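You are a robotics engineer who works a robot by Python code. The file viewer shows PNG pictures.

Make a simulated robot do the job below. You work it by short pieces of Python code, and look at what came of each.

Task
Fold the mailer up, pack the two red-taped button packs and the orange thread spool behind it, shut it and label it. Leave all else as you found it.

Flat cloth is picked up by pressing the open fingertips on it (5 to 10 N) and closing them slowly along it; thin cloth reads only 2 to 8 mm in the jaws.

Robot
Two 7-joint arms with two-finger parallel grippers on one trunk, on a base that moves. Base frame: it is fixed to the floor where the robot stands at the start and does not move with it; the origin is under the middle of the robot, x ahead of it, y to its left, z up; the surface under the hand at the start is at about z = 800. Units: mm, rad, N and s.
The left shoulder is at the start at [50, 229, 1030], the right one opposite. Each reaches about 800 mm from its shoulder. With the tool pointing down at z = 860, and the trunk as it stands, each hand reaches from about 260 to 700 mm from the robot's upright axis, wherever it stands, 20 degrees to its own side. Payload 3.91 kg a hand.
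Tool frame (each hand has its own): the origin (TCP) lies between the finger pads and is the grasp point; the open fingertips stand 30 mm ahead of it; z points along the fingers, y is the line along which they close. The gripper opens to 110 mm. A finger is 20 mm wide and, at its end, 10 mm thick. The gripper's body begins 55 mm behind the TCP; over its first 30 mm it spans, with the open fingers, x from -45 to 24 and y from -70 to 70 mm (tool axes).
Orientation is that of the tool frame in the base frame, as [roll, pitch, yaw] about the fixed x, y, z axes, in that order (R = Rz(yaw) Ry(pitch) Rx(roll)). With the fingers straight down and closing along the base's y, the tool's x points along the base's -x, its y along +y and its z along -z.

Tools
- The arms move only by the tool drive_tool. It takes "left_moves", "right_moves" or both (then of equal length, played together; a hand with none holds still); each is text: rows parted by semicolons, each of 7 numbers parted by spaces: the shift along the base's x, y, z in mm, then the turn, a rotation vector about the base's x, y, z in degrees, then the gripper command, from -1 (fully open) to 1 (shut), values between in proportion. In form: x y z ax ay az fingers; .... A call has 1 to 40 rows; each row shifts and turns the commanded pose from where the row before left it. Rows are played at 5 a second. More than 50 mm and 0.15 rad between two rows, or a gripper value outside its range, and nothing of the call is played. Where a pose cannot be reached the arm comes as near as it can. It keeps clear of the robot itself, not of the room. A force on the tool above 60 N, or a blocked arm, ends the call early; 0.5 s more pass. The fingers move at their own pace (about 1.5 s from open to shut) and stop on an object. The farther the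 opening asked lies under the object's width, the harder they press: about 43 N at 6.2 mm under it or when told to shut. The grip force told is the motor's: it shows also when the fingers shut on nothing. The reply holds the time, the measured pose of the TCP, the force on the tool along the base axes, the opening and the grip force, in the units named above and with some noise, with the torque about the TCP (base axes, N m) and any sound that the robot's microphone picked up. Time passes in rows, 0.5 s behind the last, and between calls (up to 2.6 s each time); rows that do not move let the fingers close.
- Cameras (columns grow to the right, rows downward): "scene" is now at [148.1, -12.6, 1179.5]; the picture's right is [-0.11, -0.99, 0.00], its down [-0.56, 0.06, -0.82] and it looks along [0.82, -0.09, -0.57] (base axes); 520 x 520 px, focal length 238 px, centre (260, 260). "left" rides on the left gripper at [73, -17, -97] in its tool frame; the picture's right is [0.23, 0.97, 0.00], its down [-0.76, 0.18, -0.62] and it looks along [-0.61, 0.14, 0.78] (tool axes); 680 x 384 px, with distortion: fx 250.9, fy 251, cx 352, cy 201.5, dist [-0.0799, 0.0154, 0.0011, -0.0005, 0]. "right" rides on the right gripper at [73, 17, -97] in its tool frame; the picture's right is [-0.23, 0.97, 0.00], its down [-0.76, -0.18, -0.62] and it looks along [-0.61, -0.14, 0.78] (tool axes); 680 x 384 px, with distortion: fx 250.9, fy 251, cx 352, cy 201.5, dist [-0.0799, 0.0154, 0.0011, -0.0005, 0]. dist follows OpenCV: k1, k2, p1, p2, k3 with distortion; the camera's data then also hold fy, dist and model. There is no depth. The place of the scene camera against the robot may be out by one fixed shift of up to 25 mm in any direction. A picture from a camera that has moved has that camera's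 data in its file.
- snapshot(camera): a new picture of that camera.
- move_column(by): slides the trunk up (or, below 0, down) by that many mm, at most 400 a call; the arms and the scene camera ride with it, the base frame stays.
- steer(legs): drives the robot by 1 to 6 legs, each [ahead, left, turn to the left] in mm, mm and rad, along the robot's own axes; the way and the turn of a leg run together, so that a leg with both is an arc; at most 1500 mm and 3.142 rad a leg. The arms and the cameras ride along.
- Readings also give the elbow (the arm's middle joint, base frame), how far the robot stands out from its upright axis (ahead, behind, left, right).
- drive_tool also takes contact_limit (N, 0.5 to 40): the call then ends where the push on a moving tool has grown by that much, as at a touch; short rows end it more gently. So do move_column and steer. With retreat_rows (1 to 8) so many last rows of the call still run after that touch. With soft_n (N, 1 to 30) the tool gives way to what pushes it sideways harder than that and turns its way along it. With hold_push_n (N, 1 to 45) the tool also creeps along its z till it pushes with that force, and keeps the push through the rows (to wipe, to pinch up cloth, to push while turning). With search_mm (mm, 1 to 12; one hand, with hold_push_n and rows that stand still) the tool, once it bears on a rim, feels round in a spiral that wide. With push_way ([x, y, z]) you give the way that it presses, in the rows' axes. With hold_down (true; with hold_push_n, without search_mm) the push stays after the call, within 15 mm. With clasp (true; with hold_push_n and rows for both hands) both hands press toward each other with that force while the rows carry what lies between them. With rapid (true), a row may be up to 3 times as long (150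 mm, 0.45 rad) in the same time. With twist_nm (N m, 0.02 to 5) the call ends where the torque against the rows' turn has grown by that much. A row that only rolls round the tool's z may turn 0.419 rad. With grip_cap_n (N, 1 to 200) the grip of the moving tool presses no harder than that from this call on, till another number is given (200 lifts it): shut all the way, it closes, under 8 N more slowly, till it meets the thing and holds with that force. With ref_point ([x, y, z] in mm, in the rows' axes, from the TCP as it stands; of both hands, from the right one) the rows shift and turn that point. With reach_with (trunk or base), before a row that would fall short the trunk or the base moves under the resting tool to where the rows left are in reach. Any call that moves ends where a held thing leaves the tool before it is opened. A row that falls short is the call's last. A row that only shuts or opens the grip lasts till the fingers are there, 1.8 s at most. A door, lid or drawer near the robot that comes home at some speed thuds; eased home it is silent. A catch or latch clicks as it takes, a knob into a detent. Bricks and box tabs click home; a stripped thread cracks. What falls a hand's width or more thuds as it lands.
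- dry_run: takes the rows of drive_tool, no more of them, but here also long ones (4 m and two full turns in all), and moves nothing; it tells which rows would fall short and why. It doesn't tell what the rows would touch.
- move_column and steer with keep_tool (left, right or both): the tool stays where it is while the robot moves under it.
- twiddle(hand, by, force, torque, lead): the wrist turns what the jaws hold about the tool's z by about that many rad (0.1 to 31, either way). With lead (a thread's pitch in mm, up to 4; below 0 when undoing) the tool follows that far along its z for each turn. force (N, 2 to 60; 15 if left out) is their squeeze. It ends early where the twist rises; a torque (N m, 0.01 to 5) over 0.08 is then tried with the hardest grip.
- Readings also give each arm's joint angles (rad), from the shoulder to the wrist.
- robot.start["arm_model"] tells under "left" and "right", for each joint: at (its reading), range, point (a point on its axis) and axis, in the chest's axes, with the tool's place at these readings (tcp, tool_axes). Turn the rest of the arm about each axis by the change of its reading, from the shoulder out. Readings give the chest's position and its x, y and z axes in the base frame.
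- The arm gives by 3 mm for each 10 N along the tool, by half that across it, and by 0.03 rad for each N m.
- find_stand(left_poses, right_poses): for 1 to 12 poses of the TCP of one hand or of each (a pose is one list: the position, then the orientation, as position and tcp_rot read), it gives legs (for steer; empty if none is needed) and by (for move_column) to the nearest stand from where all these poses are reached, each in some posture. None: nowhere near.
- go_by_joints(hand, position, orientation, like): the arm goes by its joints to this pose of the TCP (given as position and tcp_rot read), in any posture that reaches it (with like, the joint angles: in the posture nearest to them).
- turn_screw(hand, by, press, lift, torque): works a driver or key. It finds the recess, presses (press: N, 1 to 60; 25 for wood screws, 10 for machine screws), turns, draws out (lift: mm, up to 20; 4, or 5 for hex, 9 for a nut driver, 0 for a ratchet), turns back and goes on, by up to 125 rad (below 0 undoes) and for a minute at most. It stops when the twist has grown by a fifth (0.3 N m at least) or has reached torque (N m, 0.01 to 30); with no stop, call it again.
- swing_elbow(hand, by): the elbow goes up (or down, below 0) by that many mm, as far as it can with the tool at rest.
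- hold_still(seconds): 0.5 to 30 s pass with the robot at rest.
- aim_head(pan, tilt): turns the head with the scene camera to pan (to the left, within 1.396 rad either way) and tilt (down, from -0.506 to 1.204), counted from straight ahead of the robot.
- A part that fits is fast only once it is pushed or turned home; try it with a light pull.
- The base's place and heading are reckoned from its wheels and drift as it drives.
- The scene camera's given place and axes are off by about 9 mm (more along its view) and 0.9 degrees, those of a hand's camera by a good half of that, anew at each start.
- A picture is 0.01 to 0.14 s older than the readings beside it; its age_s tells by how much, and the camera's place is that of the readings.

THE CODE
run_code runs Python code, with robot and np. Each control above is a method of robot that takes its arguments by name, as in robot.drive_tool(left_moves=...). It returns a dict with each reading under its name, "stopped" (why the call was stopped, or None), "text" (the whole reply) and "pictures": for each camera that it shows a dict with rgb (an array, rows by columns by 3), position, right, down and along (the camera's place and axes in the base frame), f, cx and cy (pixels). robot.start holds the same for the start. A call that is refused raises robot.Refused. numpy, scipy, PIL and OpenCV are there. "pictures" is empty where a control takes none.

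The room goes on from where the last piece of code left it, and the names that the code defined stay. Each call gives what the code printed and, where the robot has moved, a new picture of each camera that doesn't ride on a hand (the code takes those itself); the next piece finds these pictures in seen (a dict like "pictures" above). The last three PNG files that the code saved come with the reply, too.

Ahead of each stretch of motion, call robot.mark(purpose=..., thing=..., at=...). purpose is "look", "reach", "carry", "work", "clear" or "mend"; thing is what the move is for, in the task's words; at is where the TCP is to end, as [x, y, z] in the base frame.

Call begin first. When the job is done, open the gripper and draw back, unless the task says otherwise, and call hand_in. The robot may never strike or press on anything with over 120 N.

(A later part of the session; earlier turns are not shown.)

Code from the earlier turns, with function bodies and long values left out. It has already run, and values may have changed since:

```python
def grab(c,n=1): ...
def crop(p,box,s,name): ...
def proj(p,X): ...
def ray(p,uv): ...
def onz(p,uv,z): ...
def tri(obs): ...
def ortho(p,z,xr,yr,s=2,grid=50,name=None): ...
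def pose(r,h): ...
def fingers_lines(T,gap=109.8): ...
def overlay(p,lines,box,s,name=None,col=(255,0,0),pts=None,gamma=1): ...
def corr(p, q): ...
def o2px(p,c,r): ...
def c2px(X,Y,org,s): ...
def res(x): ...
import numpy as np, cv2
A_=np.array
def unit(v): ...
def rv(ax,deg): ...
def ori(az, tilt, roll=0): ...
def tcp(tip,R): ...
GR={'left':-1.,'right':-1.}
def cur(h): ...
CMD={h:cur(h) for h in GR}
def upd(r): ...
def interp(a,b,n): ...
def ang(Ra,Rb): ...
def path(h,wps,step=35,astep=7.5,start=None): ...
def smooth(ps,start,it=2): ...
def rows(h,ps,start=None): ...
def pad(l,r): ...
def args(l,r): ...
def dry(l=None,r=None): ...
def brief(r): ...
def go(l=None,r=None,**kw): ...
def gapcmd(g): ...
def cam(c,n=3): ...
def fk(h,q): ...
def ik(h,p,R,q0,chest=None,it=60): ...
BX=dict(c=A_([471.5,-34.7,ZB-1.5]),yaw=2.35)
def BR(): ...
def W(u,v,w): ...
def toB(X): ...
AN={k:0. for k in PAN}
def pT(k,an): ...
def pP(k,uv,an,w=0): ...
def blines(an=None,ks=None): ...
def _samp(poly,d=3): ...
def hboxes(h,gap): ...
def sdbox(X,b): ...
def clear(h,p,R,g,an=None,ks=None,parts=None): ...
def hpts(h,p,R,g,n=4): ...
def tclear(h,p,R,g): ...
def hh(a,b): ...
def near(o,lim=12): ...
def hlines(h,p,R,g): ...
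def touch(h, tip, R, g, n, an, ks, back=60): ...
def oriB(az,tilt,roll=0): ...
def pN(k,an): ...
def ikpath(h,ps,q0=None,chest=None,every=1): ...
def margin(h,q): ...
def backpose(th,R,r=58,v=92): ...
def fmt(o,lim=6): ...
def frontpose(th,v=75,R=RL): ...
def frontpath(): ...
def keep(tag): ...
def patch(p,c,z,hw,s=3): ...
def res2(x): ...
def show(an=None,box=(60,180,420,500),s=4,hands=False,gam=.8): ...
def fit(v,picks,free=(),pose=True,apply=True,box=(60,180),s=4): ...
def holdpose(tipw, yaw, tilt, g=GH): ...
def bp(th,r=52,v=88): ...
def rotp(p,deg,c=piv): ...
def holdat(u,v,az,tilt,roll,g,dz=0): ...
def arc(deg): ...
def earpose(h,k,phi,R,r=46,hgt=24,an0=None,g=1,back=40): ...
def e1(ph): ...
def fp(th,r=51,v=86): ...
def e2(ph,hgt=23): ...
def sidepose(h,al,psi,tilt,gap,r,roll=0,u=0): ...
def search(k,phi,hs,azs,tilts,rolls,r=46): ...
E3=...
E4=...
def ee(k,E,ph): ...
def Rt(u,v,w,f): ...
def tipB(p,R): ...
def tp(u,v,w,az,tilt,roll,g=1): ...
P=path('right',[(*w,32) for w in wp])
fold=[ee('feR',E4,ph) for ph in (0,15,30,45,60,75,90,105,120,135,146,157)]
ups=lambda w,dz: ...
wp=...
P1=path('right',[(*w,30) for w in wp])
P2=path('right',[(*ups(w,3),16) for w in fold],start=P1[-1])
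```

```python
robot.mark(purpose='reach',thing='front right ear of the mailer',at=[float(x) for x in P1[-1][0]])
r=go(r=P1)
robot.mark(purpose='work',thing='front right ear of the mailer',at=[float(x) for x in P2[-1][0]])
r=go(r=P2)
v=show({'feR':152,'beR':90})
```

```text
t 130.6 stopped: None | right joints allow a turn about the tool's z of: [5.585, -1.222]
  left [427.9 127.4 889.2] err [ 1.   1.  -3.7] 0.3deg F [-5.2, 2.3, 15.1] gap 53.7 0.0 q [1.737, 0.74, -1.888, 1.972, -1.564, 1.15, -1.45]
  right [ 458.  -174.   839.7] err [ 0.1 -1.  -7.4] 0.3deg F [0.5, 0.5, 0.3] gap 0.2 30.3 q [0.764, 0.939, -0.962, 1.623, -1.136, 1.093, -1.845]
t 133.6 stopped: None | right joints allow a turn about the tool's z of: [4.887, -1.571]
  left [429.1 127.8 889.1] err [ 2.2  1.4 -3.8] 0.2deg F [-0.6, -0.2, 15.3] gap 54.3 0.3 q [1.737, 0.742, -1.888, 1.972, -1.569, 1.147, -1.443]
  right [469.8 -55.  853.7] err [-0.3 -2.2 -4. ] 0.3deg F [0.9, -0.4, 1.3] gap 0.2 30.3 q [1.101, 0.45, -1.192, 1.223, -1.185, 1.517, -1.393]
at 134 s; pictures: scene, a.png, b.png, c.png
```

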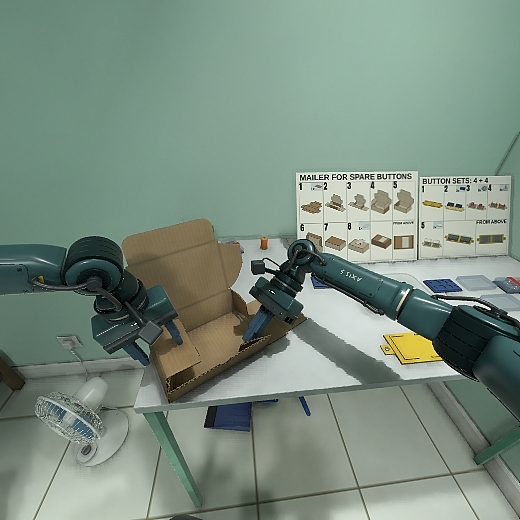

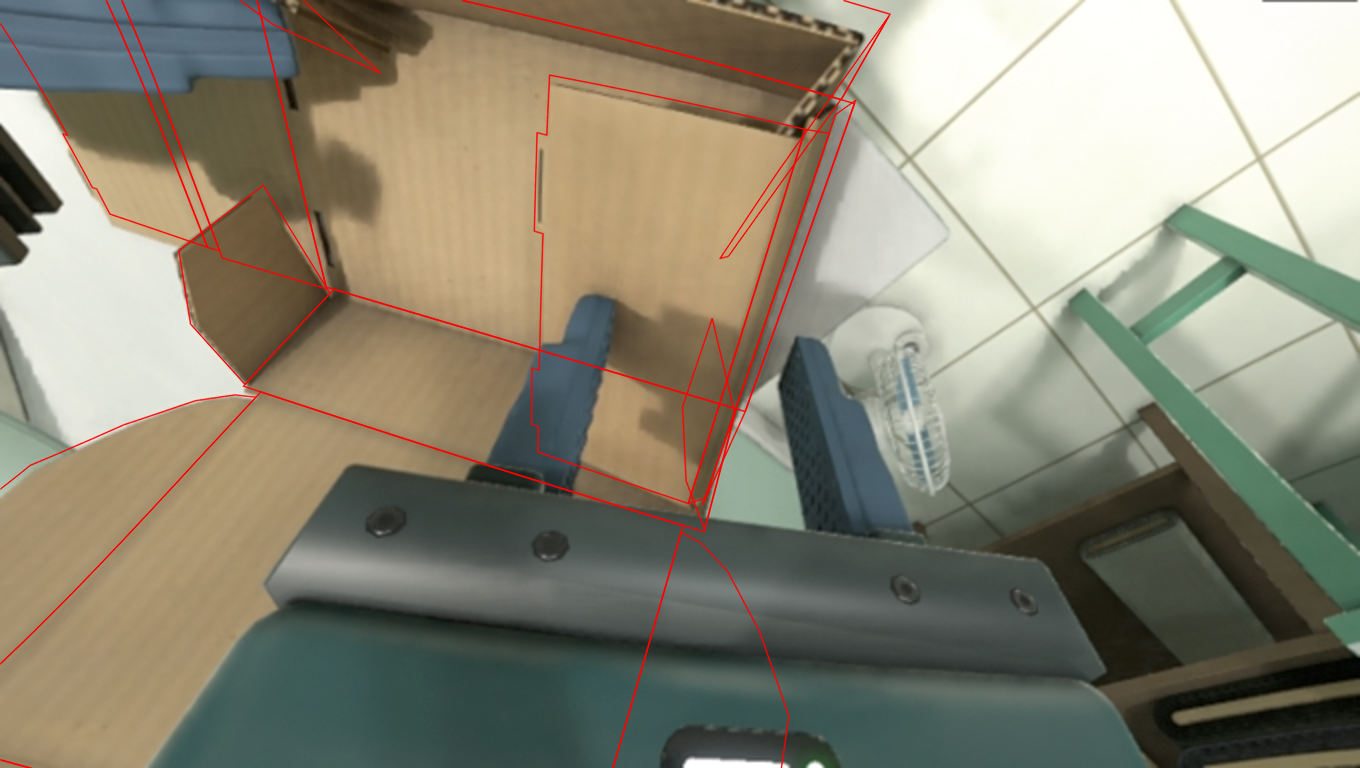

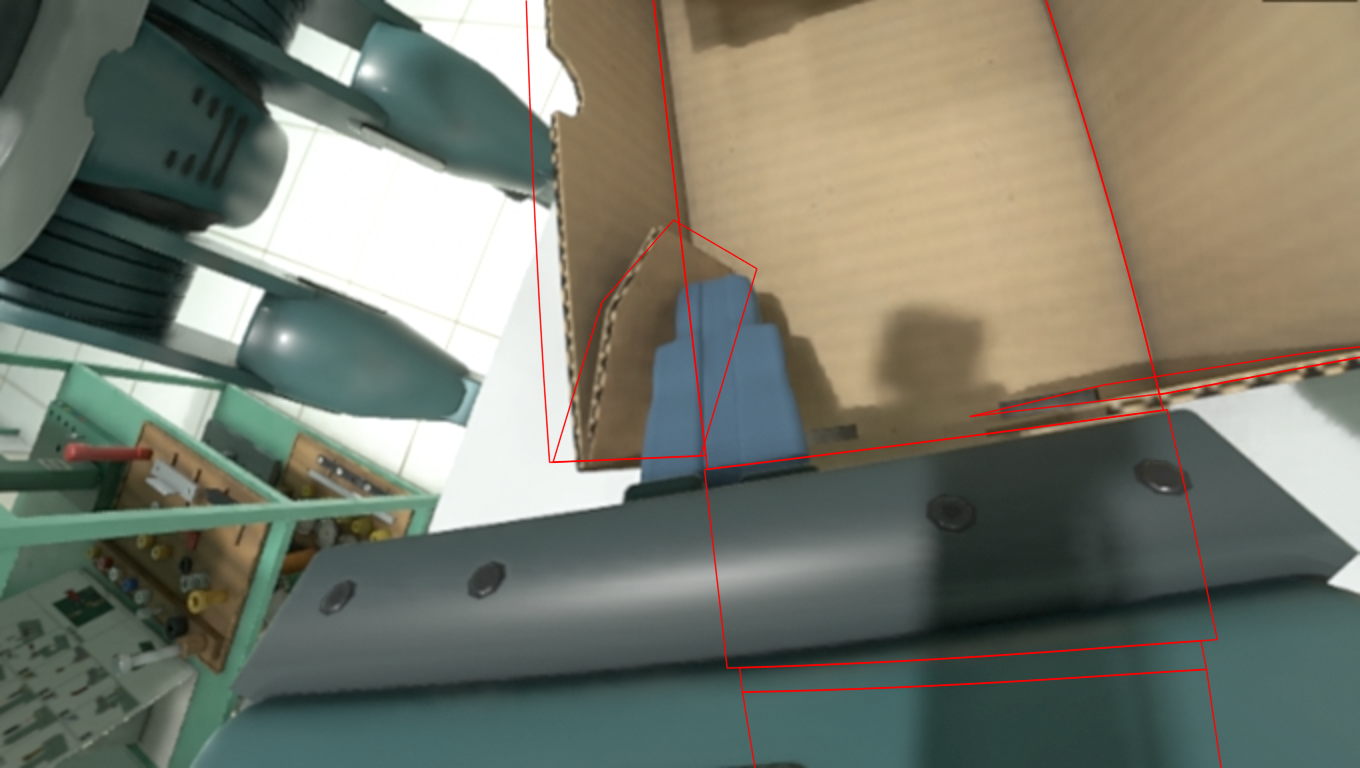

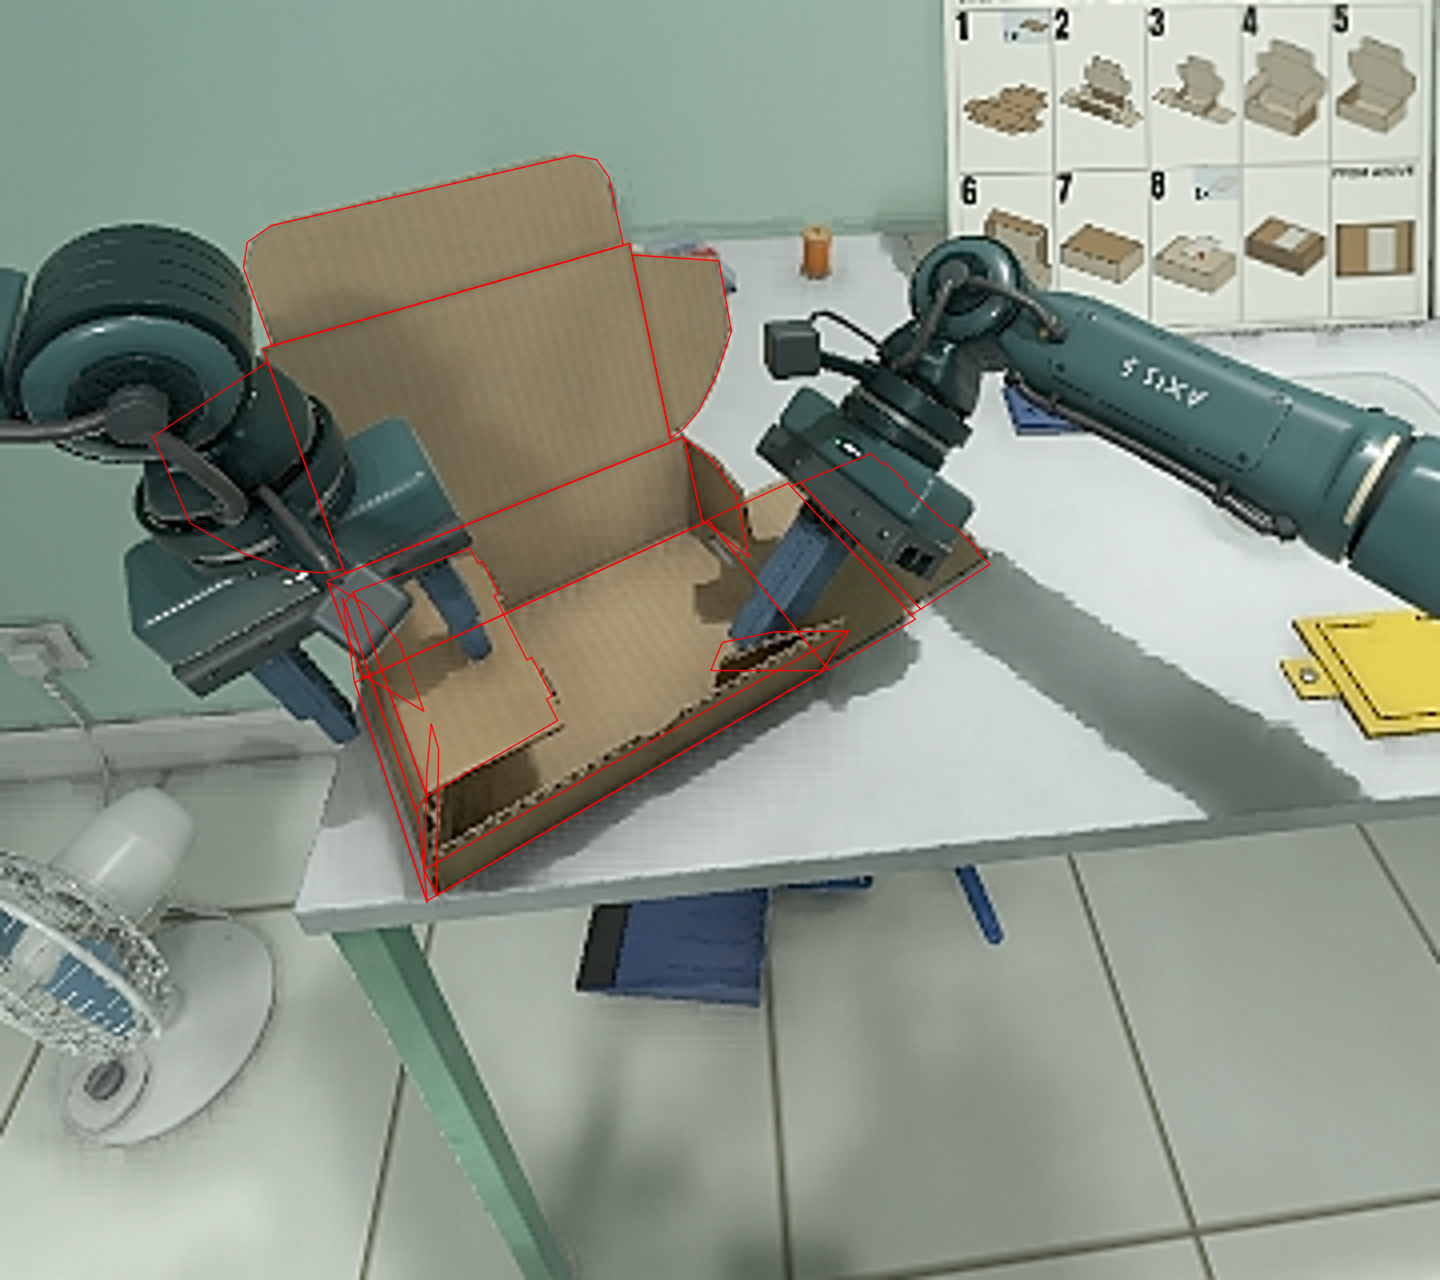

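```python
x=fit(v,[('R','front',(-129.6,-105.3),(580,468)),('R','feR',(-111.7,-166.8),(655,228)),('L','front',(-129.6,105.3),(866,38)),('L','beR',(111.7,-166.8),(178,254)),('L','beR',(69.8,-166.8),(262,186)),('L','beR',(126.6,-143),(187,322)),('L','back',(129.6,-105.3),(246,387)),('S','front',(-129.6,-105.3),(845,622)),('S','back',(129.6,-105.3),(683,440))],free=['front','back','feR','beR'],pose=False)
print(AN)
AN['feR']=90
for th in (AN['front'],80,85,90,92):
    an={'front':th,'back':th}
    print(th,np.round(toB(pP('feR',[(-126.6,-143)],{**AN,**an})[0]),1),np.round(toB(pP('beR',[(126.6,-143)],{**AN,**an})[0]),1))
print(np.round(toB(pP('beR',[(126.6,-143)],AN)[0]),1))
Rv=oriB(90,0,-90);print(np.round(BR().T@Rv,2))
```

```text
fit [470.66   45.539  28.82   75.444  73.014  -1.242  87.247] res [ -0.6  -1.6  -0.1 246.6   3.8   0.2  -0.4  -2.   -0.1   0.3   2.    1.2  -1.1  -0.1  -1.6  -3.2  -0.5  -1.4]
{'base': 0.0, 'front': np.float64(75.44354656942461), 'back': np.float64(73.01373493117484), 'lid': 2, 'tuck': 0.0, 'feL': 110, 'beL': 110, 'sideL': 98, 'topL': 40, 'inL': 42, 'wingL': 0.0, 'feR': np.float64(-1.2424423947791194), 'beR': np.float64(87.2466195171685), 'sideR': 0.0, 'topR': 0.0, 'inR': 0.0, 'wingR': 0.0}
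75.44354656942461 [ -45.3 -105.3   67.4] [  45.3 -107.1   67.4]
80 [ -40.  -105.3   65.4] [  40.1 -107.1   65.4]
85 [ -34.4 -105.3   62.9] [  34.5 -107.1   62.9]
90 [ -29.1 -105.3   59.8] [  29.1 -107.1   59.8]
92 [ -27.  -105.3   58.4] [  27.  -107.1   58.4]
[  48.2 -107.1   68.2]
[[-0.  1.  0.]
 [ 1.  0.  0.]
 [ 0.  0. -1.]]
at 134 s; pictures: none, as the robot has not moved
```

```python
BX.update(c=A_([470.527,45.735,801.5]),yaw=27.86);AN['feR']=155
x=fit(v,[('R','front',(-129.6,-105.3),(580,468)),('R','feR',(-111.7,-166.8),(655,228)),('L','front',(-129.6,105.3),(866,38)),('L','beR',(111.7,-166.8),(178,254)),('L','beR',(69.8,-166.8),(262,186)),('L','beR',(126.6,-143),(187,322)),('L','back',(129.6,-105.3),(246,387)),('S','front',(-129.6,-105.3),(845,622)),('S','back',(129.6,-105.3),(683,440)),('S','tuck',(299.1,-92.3),(610,180)),('S','tuck',(299.1,92.3),(246,262)),('S','inR',(-60.8,-238.3),(990,562))],free=['front','back','feR','beR'],pose=True)
print(BX,AN)
AN['feR']=90
def vp(u,v,w,gap,tilt=0): 
    R=oriB(90,tilt,-90);return (tcp(W(u,v,w),R),R,gapcmd(gap))
wp=[tp(-34,-76,44,94,44,-90),tp(-20,-92,62,92,34,-90),tp(-8,-103,86,90,20,-90,gapcmd(20)),vp(0,-106,96,70,6),vp(0,-106,88,86),vp(0,-106,78,86)]
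P1=path('right',[(*w,25) for w in wp])
Lp=(*cur('left')[:2],GR['left'])
for p,R,g in P1:
    print(tipB(p,R),round((1-g)*55),fmt(clear('right',p,R,g),8),hh(Lp,(p,R,g)))
dry(r=P1)
```

```text
fit [470.984  43.798  28.608  75.978  71.968 163.014  89.868] res [-1.2  1.7 -0.1 -1.2  0.3  0.3 -0.3 -1.1 -0.3  0.2  1.6  1.7 -2.7 -0.8 -0.5 -3.6  0.7 -1.8 -0.5 -1.6 -0.7  2.8 -0.1 -1.6]
{'c': array([470.984,  43.798, 801.5  ]), 'yaw': np.float64(28.60777089387113)} {'base': 0.0, 'front': np.float64(75.97793235412131), 'back': np.float64(71.96776774942137), 'lid': 2, 'tuck': 0.0, 'feL': 110, 'beL': 110, 'sideL': 98, 'topL': 40, 'inL': 42, 'wingL': 0.0, 'feR': np.float64(163.0138649561207), 'beR': np.float64(89.86816528978585), 'sideR': 0.0, 'topR': 0.0, 'inR': 0.0, 'wingR': 0.0}
[-34. -76.  44.] 0 {'feR': (-6.5, 'fin-')} 122.6
[-27.  -83.9  52.9] 0 {'feR': (-1.8, 'tip-')} 119.7
[-20. -92.  62.] 0 {'feR': (-0.5, 'tip-')} 116.9
[-14.  -97.4  73.8] 10 {'feR': (5.6, 'tip-')} 106.3
[  -8. -103.   86.] 20 {} 96.5
[  -4.  -104.4   90.8] 45 {} 81.4
[  -0. -106.   96.] 70 {} 67.0
[  -0. -106.   88.] 86 {} 52.0
[  -0. -106.   78.] 86 {'beR': (7.9, 'tip+')} 50.2
every row is in reach
at 134 s; pictures: scene
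```

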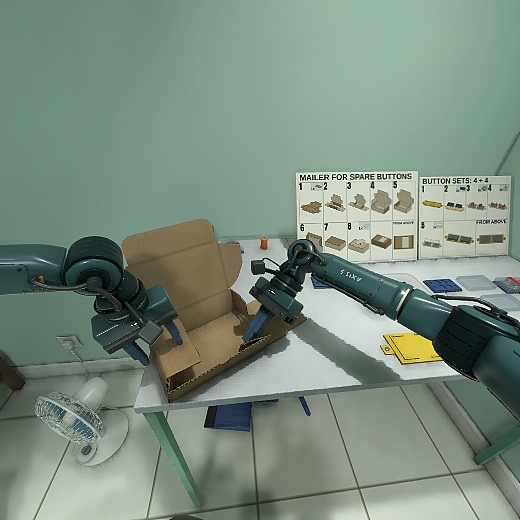

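```python
r=robot.hold_still(seconds=3); upd(r)
wp=[tp(-34,-76,44,94,44,-90),tp(-20,-92,62,92,34,-90),tp(-8,-103,86,90,20,-90,gapcmd(40)),vp(0,-105,96,86,6),vp(2,-105,88,86),vp(2,-105,80,86)]
P1=path('right',[(*w,25) for w in wp])
robot.mark(purpose='reach',thing='both right ears of the mailer',at=[float(x) for x in P1[-1][0]])
r=go(r=P1)
v=show()
```

```text
t 138.8 stopped: None | right joints allow a turn about the tool's z of: [4.014, -1.92]
  left [429.  128.  888.7] err [ 2.1  1.6 -4.2] 0.2deg F [-0.6, 0.8, 14.3] gap 54.3 1.6 q [1.735, 0.742, -1.89, 1.974, -1.571, 1.147, -1.443]
  right [521.2 -46.8 907.9] err [-1.8  0.6 -3.6] 0.3deg F [-0.2, 1.1, 0.1] gap 86.3 0.1 q [1.473, 0.279, -1.47, 1.321, -1.684, 1.623, -1.038]
at 139 s; pictures: scene, a.png, b.png, c.png
```

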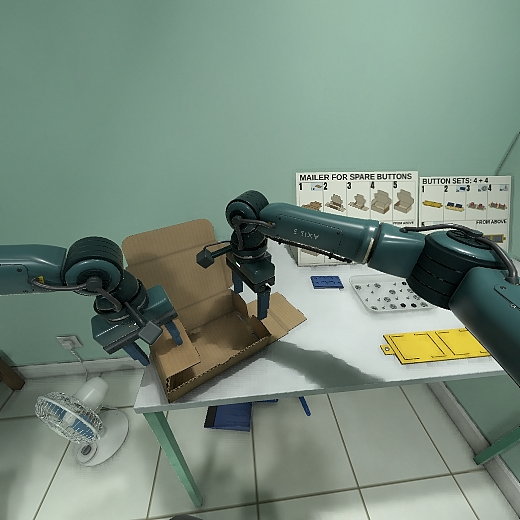

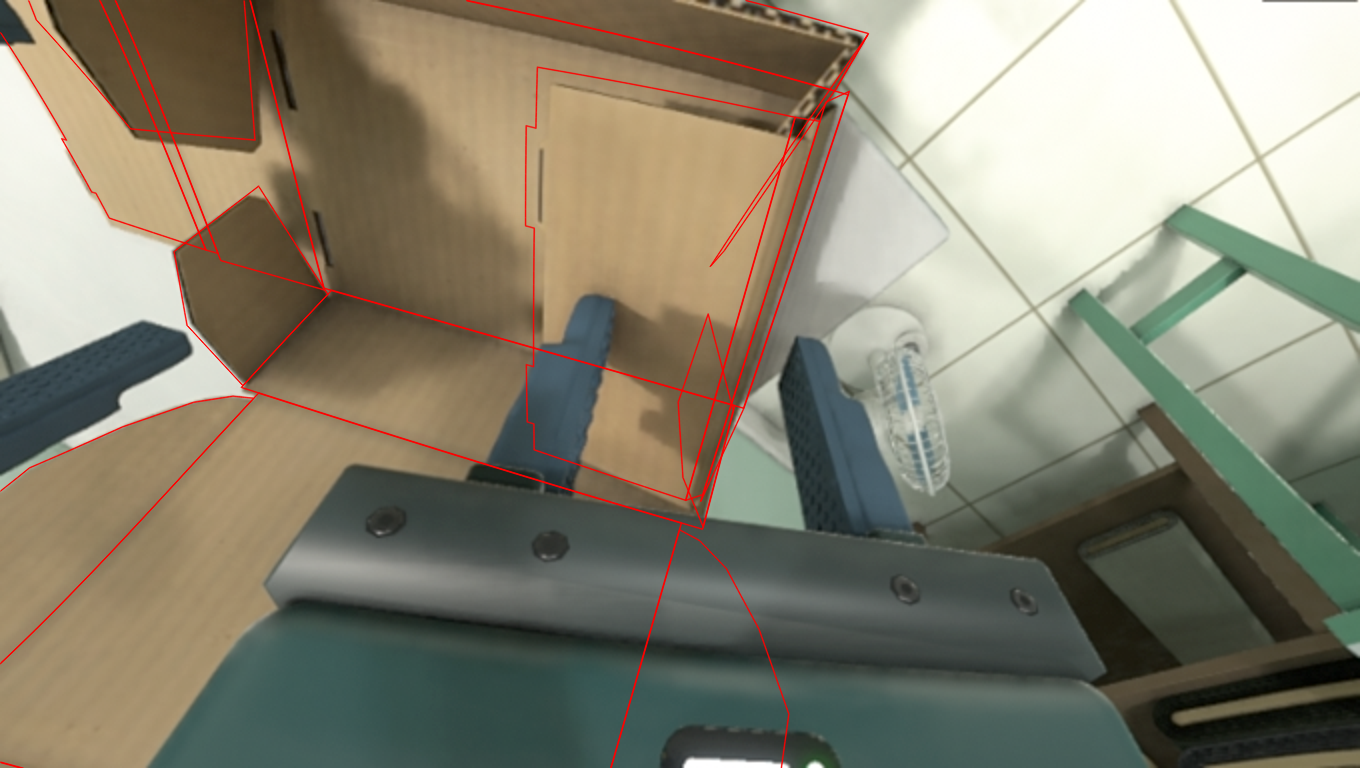

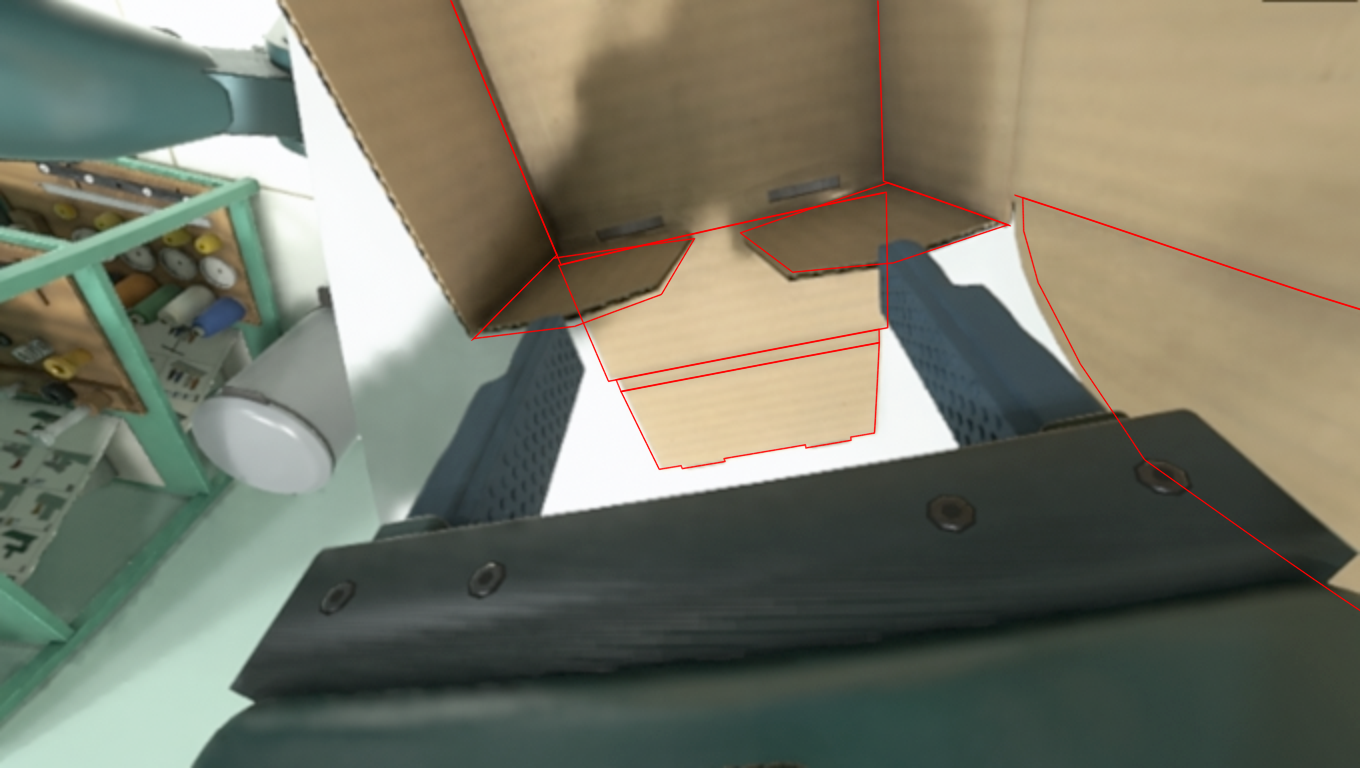

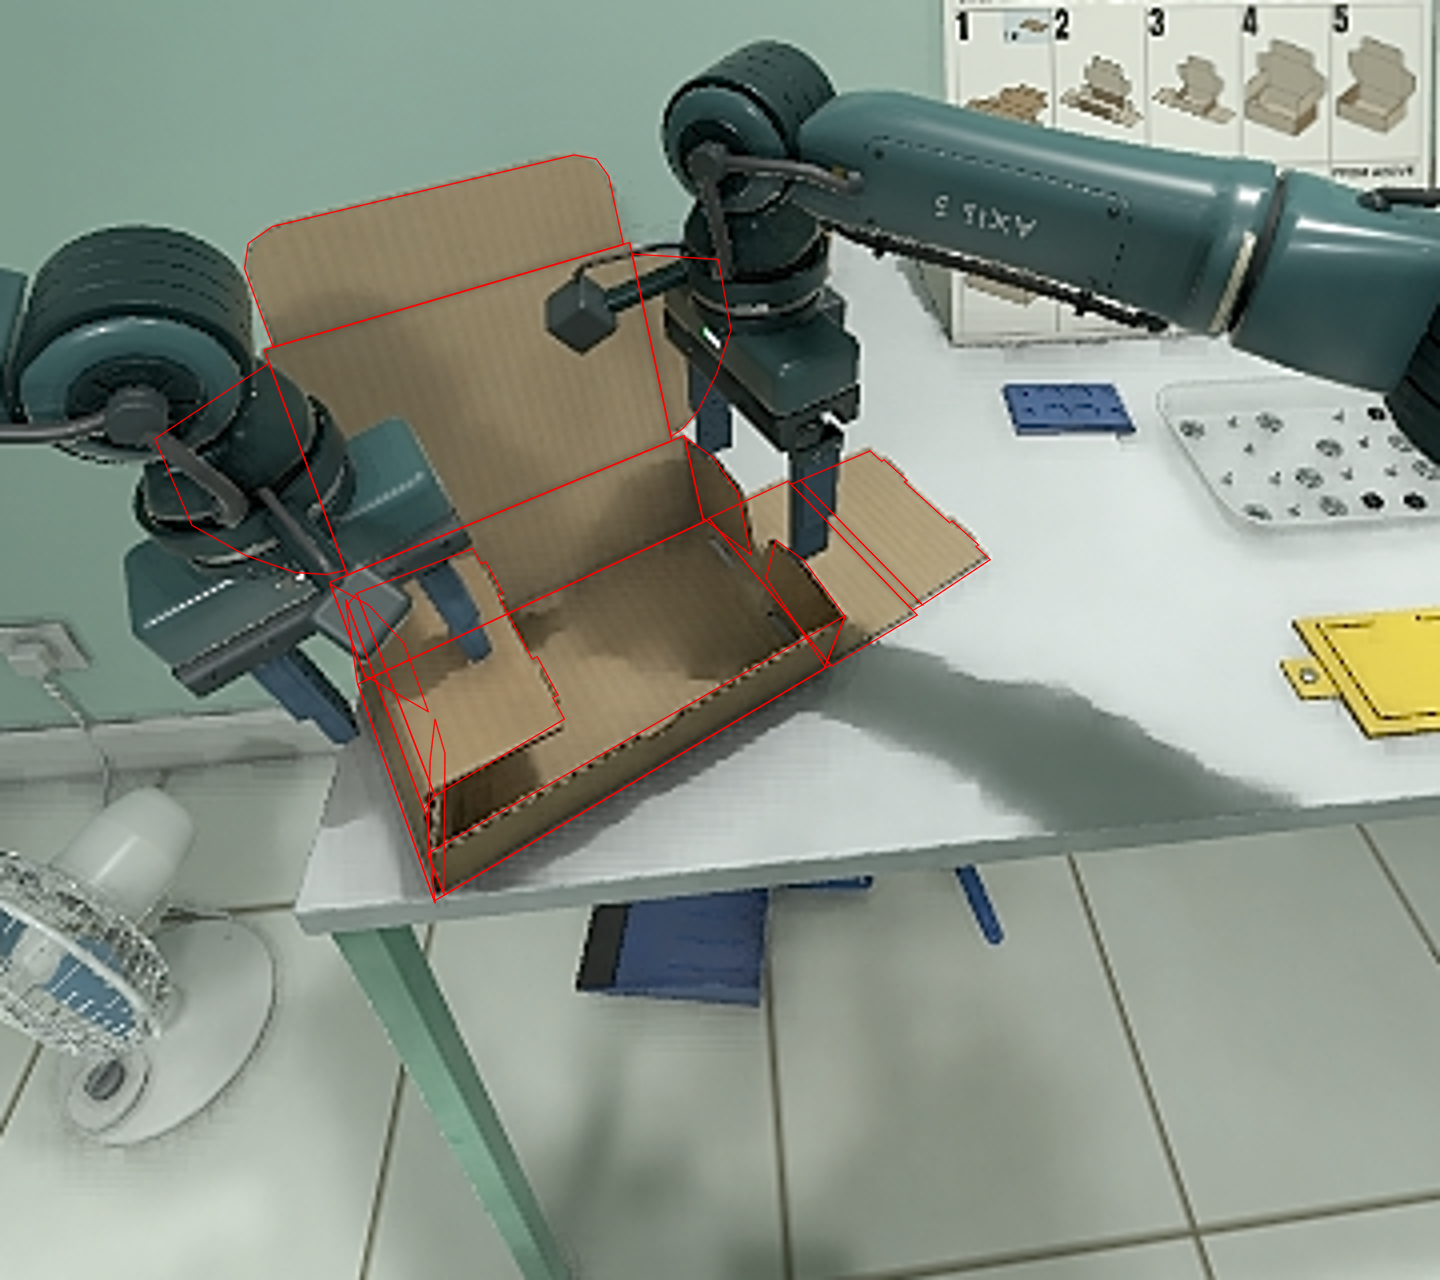

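```python
def rel(h,rows):
    p,R=CMD[h][:2];p=np.array(p,float);out=[]
    for du,dv,dw,gap in rows:
        p=p+BR()@A_([du,dv,dw]);out.append((p.copy(),R,gapcmd(gap) if gap is not None else GR[h]))
    return out
Rr=rel('right',[(1,0,-4,86),(0,0,-4,86),(0,0,-2,86),(0,0,-1,86)]+[(-.25,0,-1.3,g) for g in (82,77,72,67,62,57,52,48)])
Lr=rel('left',[(0,0,0,None),(0,0,0,None),(0,0,3,None),(0,0,3.5,None)]+[(0,0,0,None)]*8)
robot.mark(purpose='work',thing='long walls of the mailer, drawn upright by the right ears',at=[float(x) for x in Rr[-1][0]])
r=go(l=Lr,r=Rr,contact_limit=28)
v=show({'front':90,'back':90})
```

```text
t 141.6 stopped: None | left joints allow a turn about the tool's z of: [1.571, -4.363] / right joints allow a turn about the tool's z of: [4.014, -1.92]
  left [427.2 129.  888.4] err [  0.3   2.6 -11. ] 1.1deg F [-0.1, 0.9, 2.6] gap 53.9 0.0 q [1.737, 0.735, -1.892, 1.969, -1.566, 1.162, -1.438]
  right [522.4 -47.4 892.6] err [0.3 0.5 2.5] 0.3deg F [0.2, -0.2, 11.7] gap 47.2 0.0 q [1.449, 0.278, -1.482, 1.314, -1.7, 1.595, -1.044]
at 142 s; pictures: scene, a.png, b.png, c.png
```

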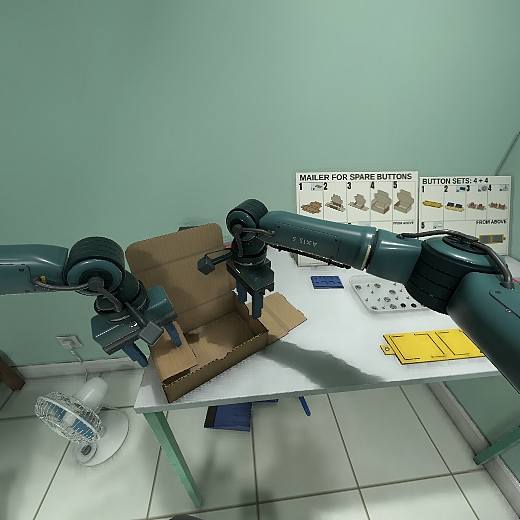

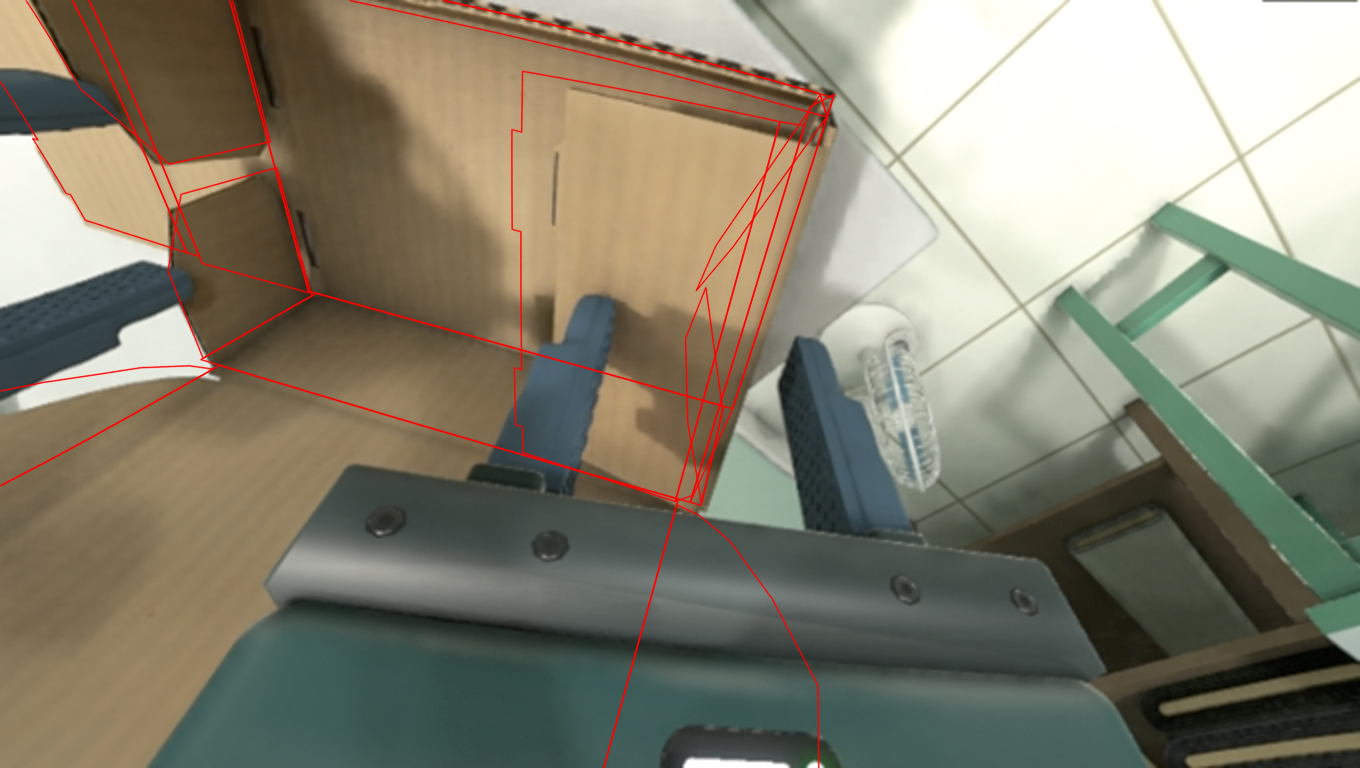

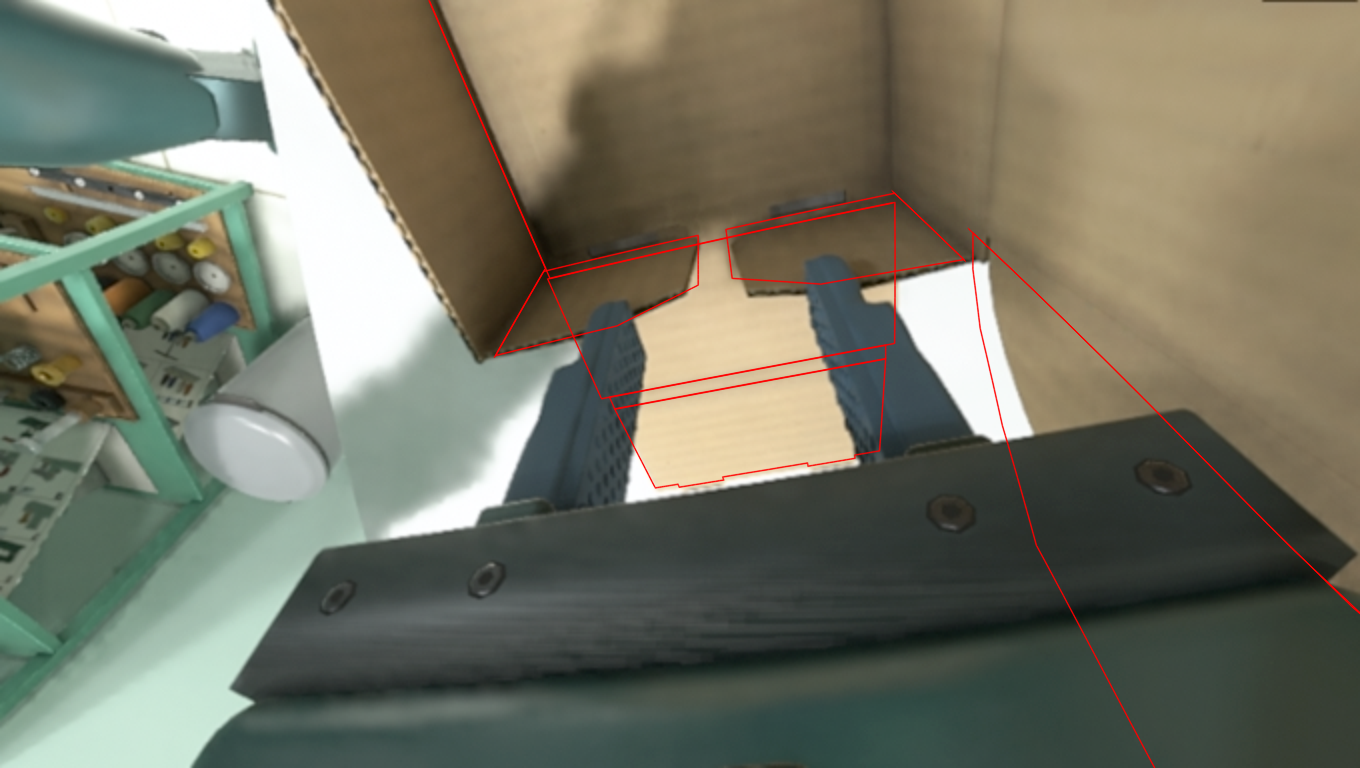

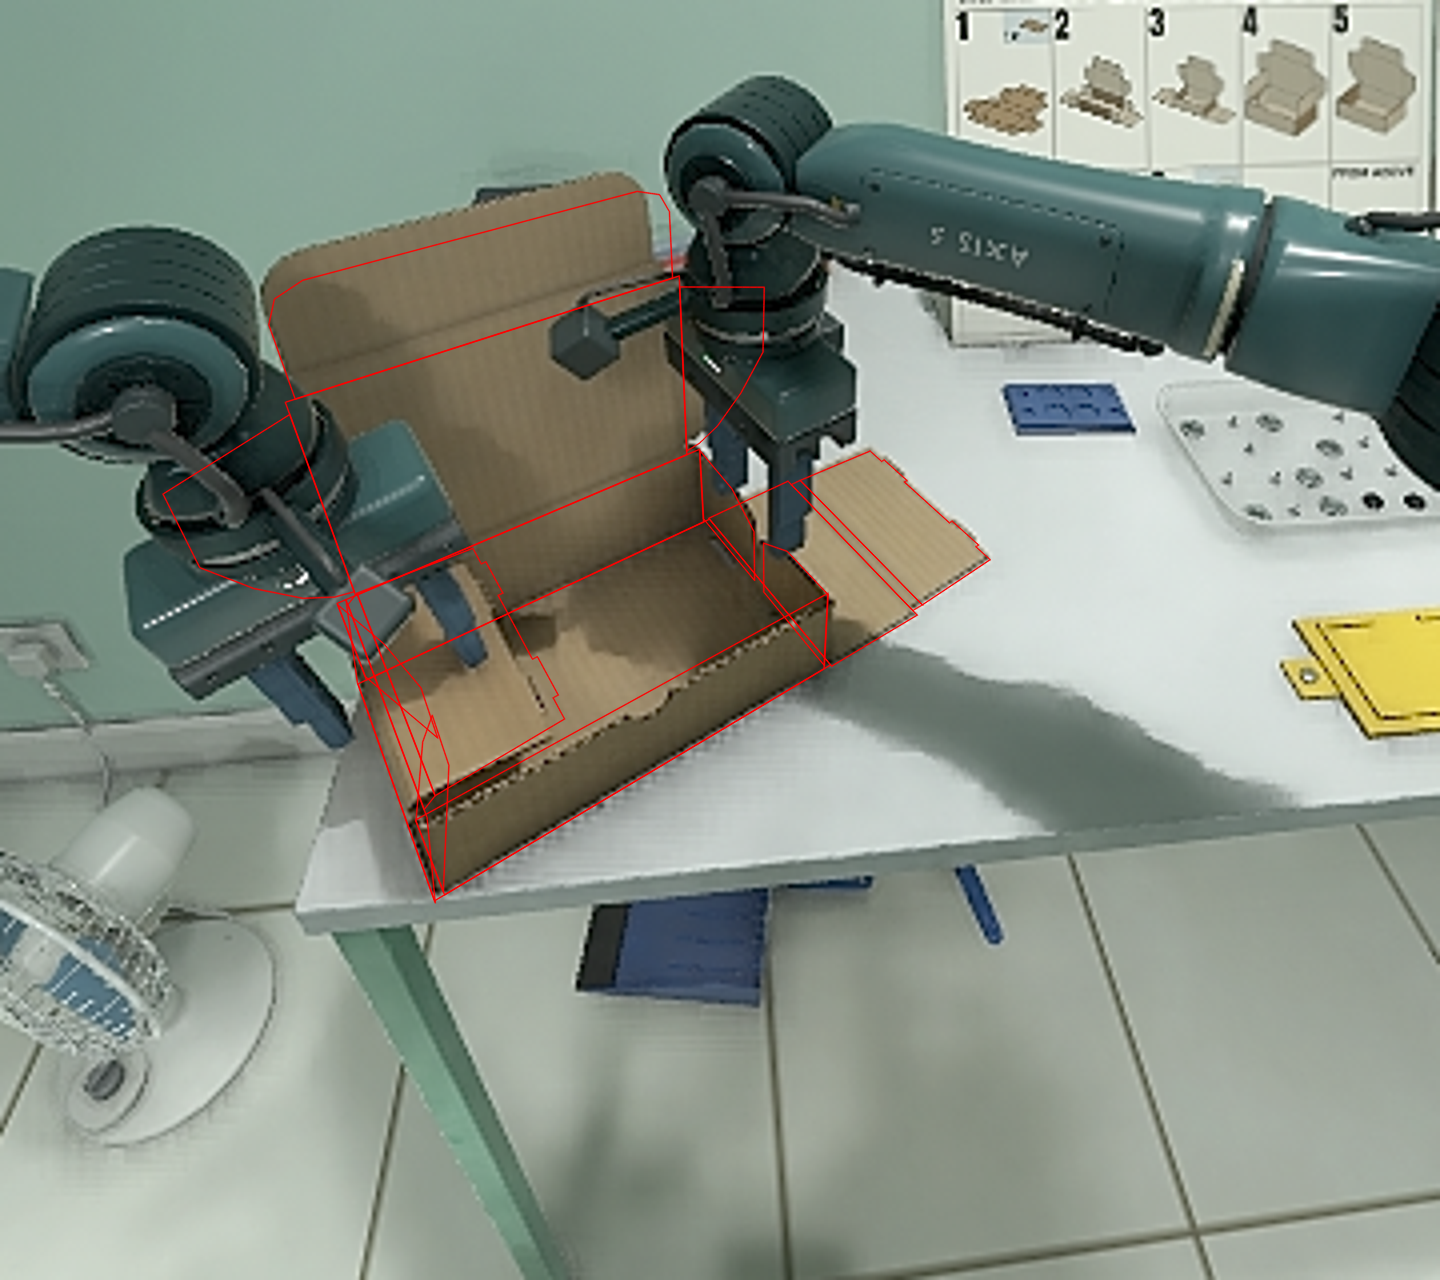

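```python
AN.update(front=86,back=85,feR=92,beR=90,sideL=92,topL=50,inL=48)
x=fit(v,[('R','front',(-129.6,-105.3),(481,360)),('R','feR',(-111.7,-166.8),(686,293)),('R','beR',(111.7,-166.8),(748,295)),('R','back',(129.6,-105.3),(985,258)),('L','front',(-129.6,105.3),(828,93)),('L','beR',(111.7,-166.8),(172,212)),('L','feR',(-111.7,-166.8),(162,165)),('L','back',(129.6,-105.3),(212,365)),('S','front',(-129.6,-105.3),(833,600)),('S','tuck',(299.1,-92.3),(642,195)),('S','tuck',(299.1,92.3),(262,288)),('S','inR',(-60.8,-238.3),(990,562)),
 ('L','inL',(-60.8,238.3),(568,88)),('L','inL',(-63.8,179.7),(815,147)),('L','sideL',(-67.8,172.3),(835,125)),('S','inL',(-60.8,238.3),(552,735)),('S','inL',(-63.8,179.7),(412,805)),('L','inL',(-47.9,240.8),(555,152)),('L','inL',(-22.9,240.8),(553,224))][:17],free=['front','back','lid','feR','beR','sideL','topL','inL'],pose=True)
print(BX,AN)
v=show()
print(tipB(*cur('left')[:2]))
```

```text
fit [473.22   44.291  28.664  83.42   86.421  -2.985  91.86   86.887  90.373  38.634  57.105] res [ 1.3  0.5 -0.7 -1.4  1.8 -3.3 -0.3  0.5  1.1  1.3 -1.3 -1.2 -5.9 -2.9 -3.9  2.   0.  -1.1  0.1 -2.1 -2.1  1.9 -0.9 -2.9  0.5  0.1 -0.3 -2.3  0.1 -0.1 -2.9
 -1.  -0.  -1.3]
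{'c': array([473.22 ,  44.291, 801.5  ]), 'yaw': np.float64(28.66436836210061)} {'base': 0.0, 'front': np.float64(83.41976406854221), 'back': np.float64(86.42115767965308), 'lid': np.float64(-2.9846891495156034), 'tuck': 0.0, 'feL': 110, 'beL': 110, 'sideL': np.float64(90.37314123480341), 'topL': np.float64(38.63373631285615), 'inL': np.float64(57.10470015577181), 'wingL': 0.0, 'feR': np.float64(91.8604418634186), 'beR': np.float64(86.88690749780095), 'sideR': 0.0, 'topR': 0.0, 'inR': 0.0, 'wingR': 0.0}
[ 0.3 91.3 57.3]
at 142 s; pictures: a.png, b.png, c.png
```

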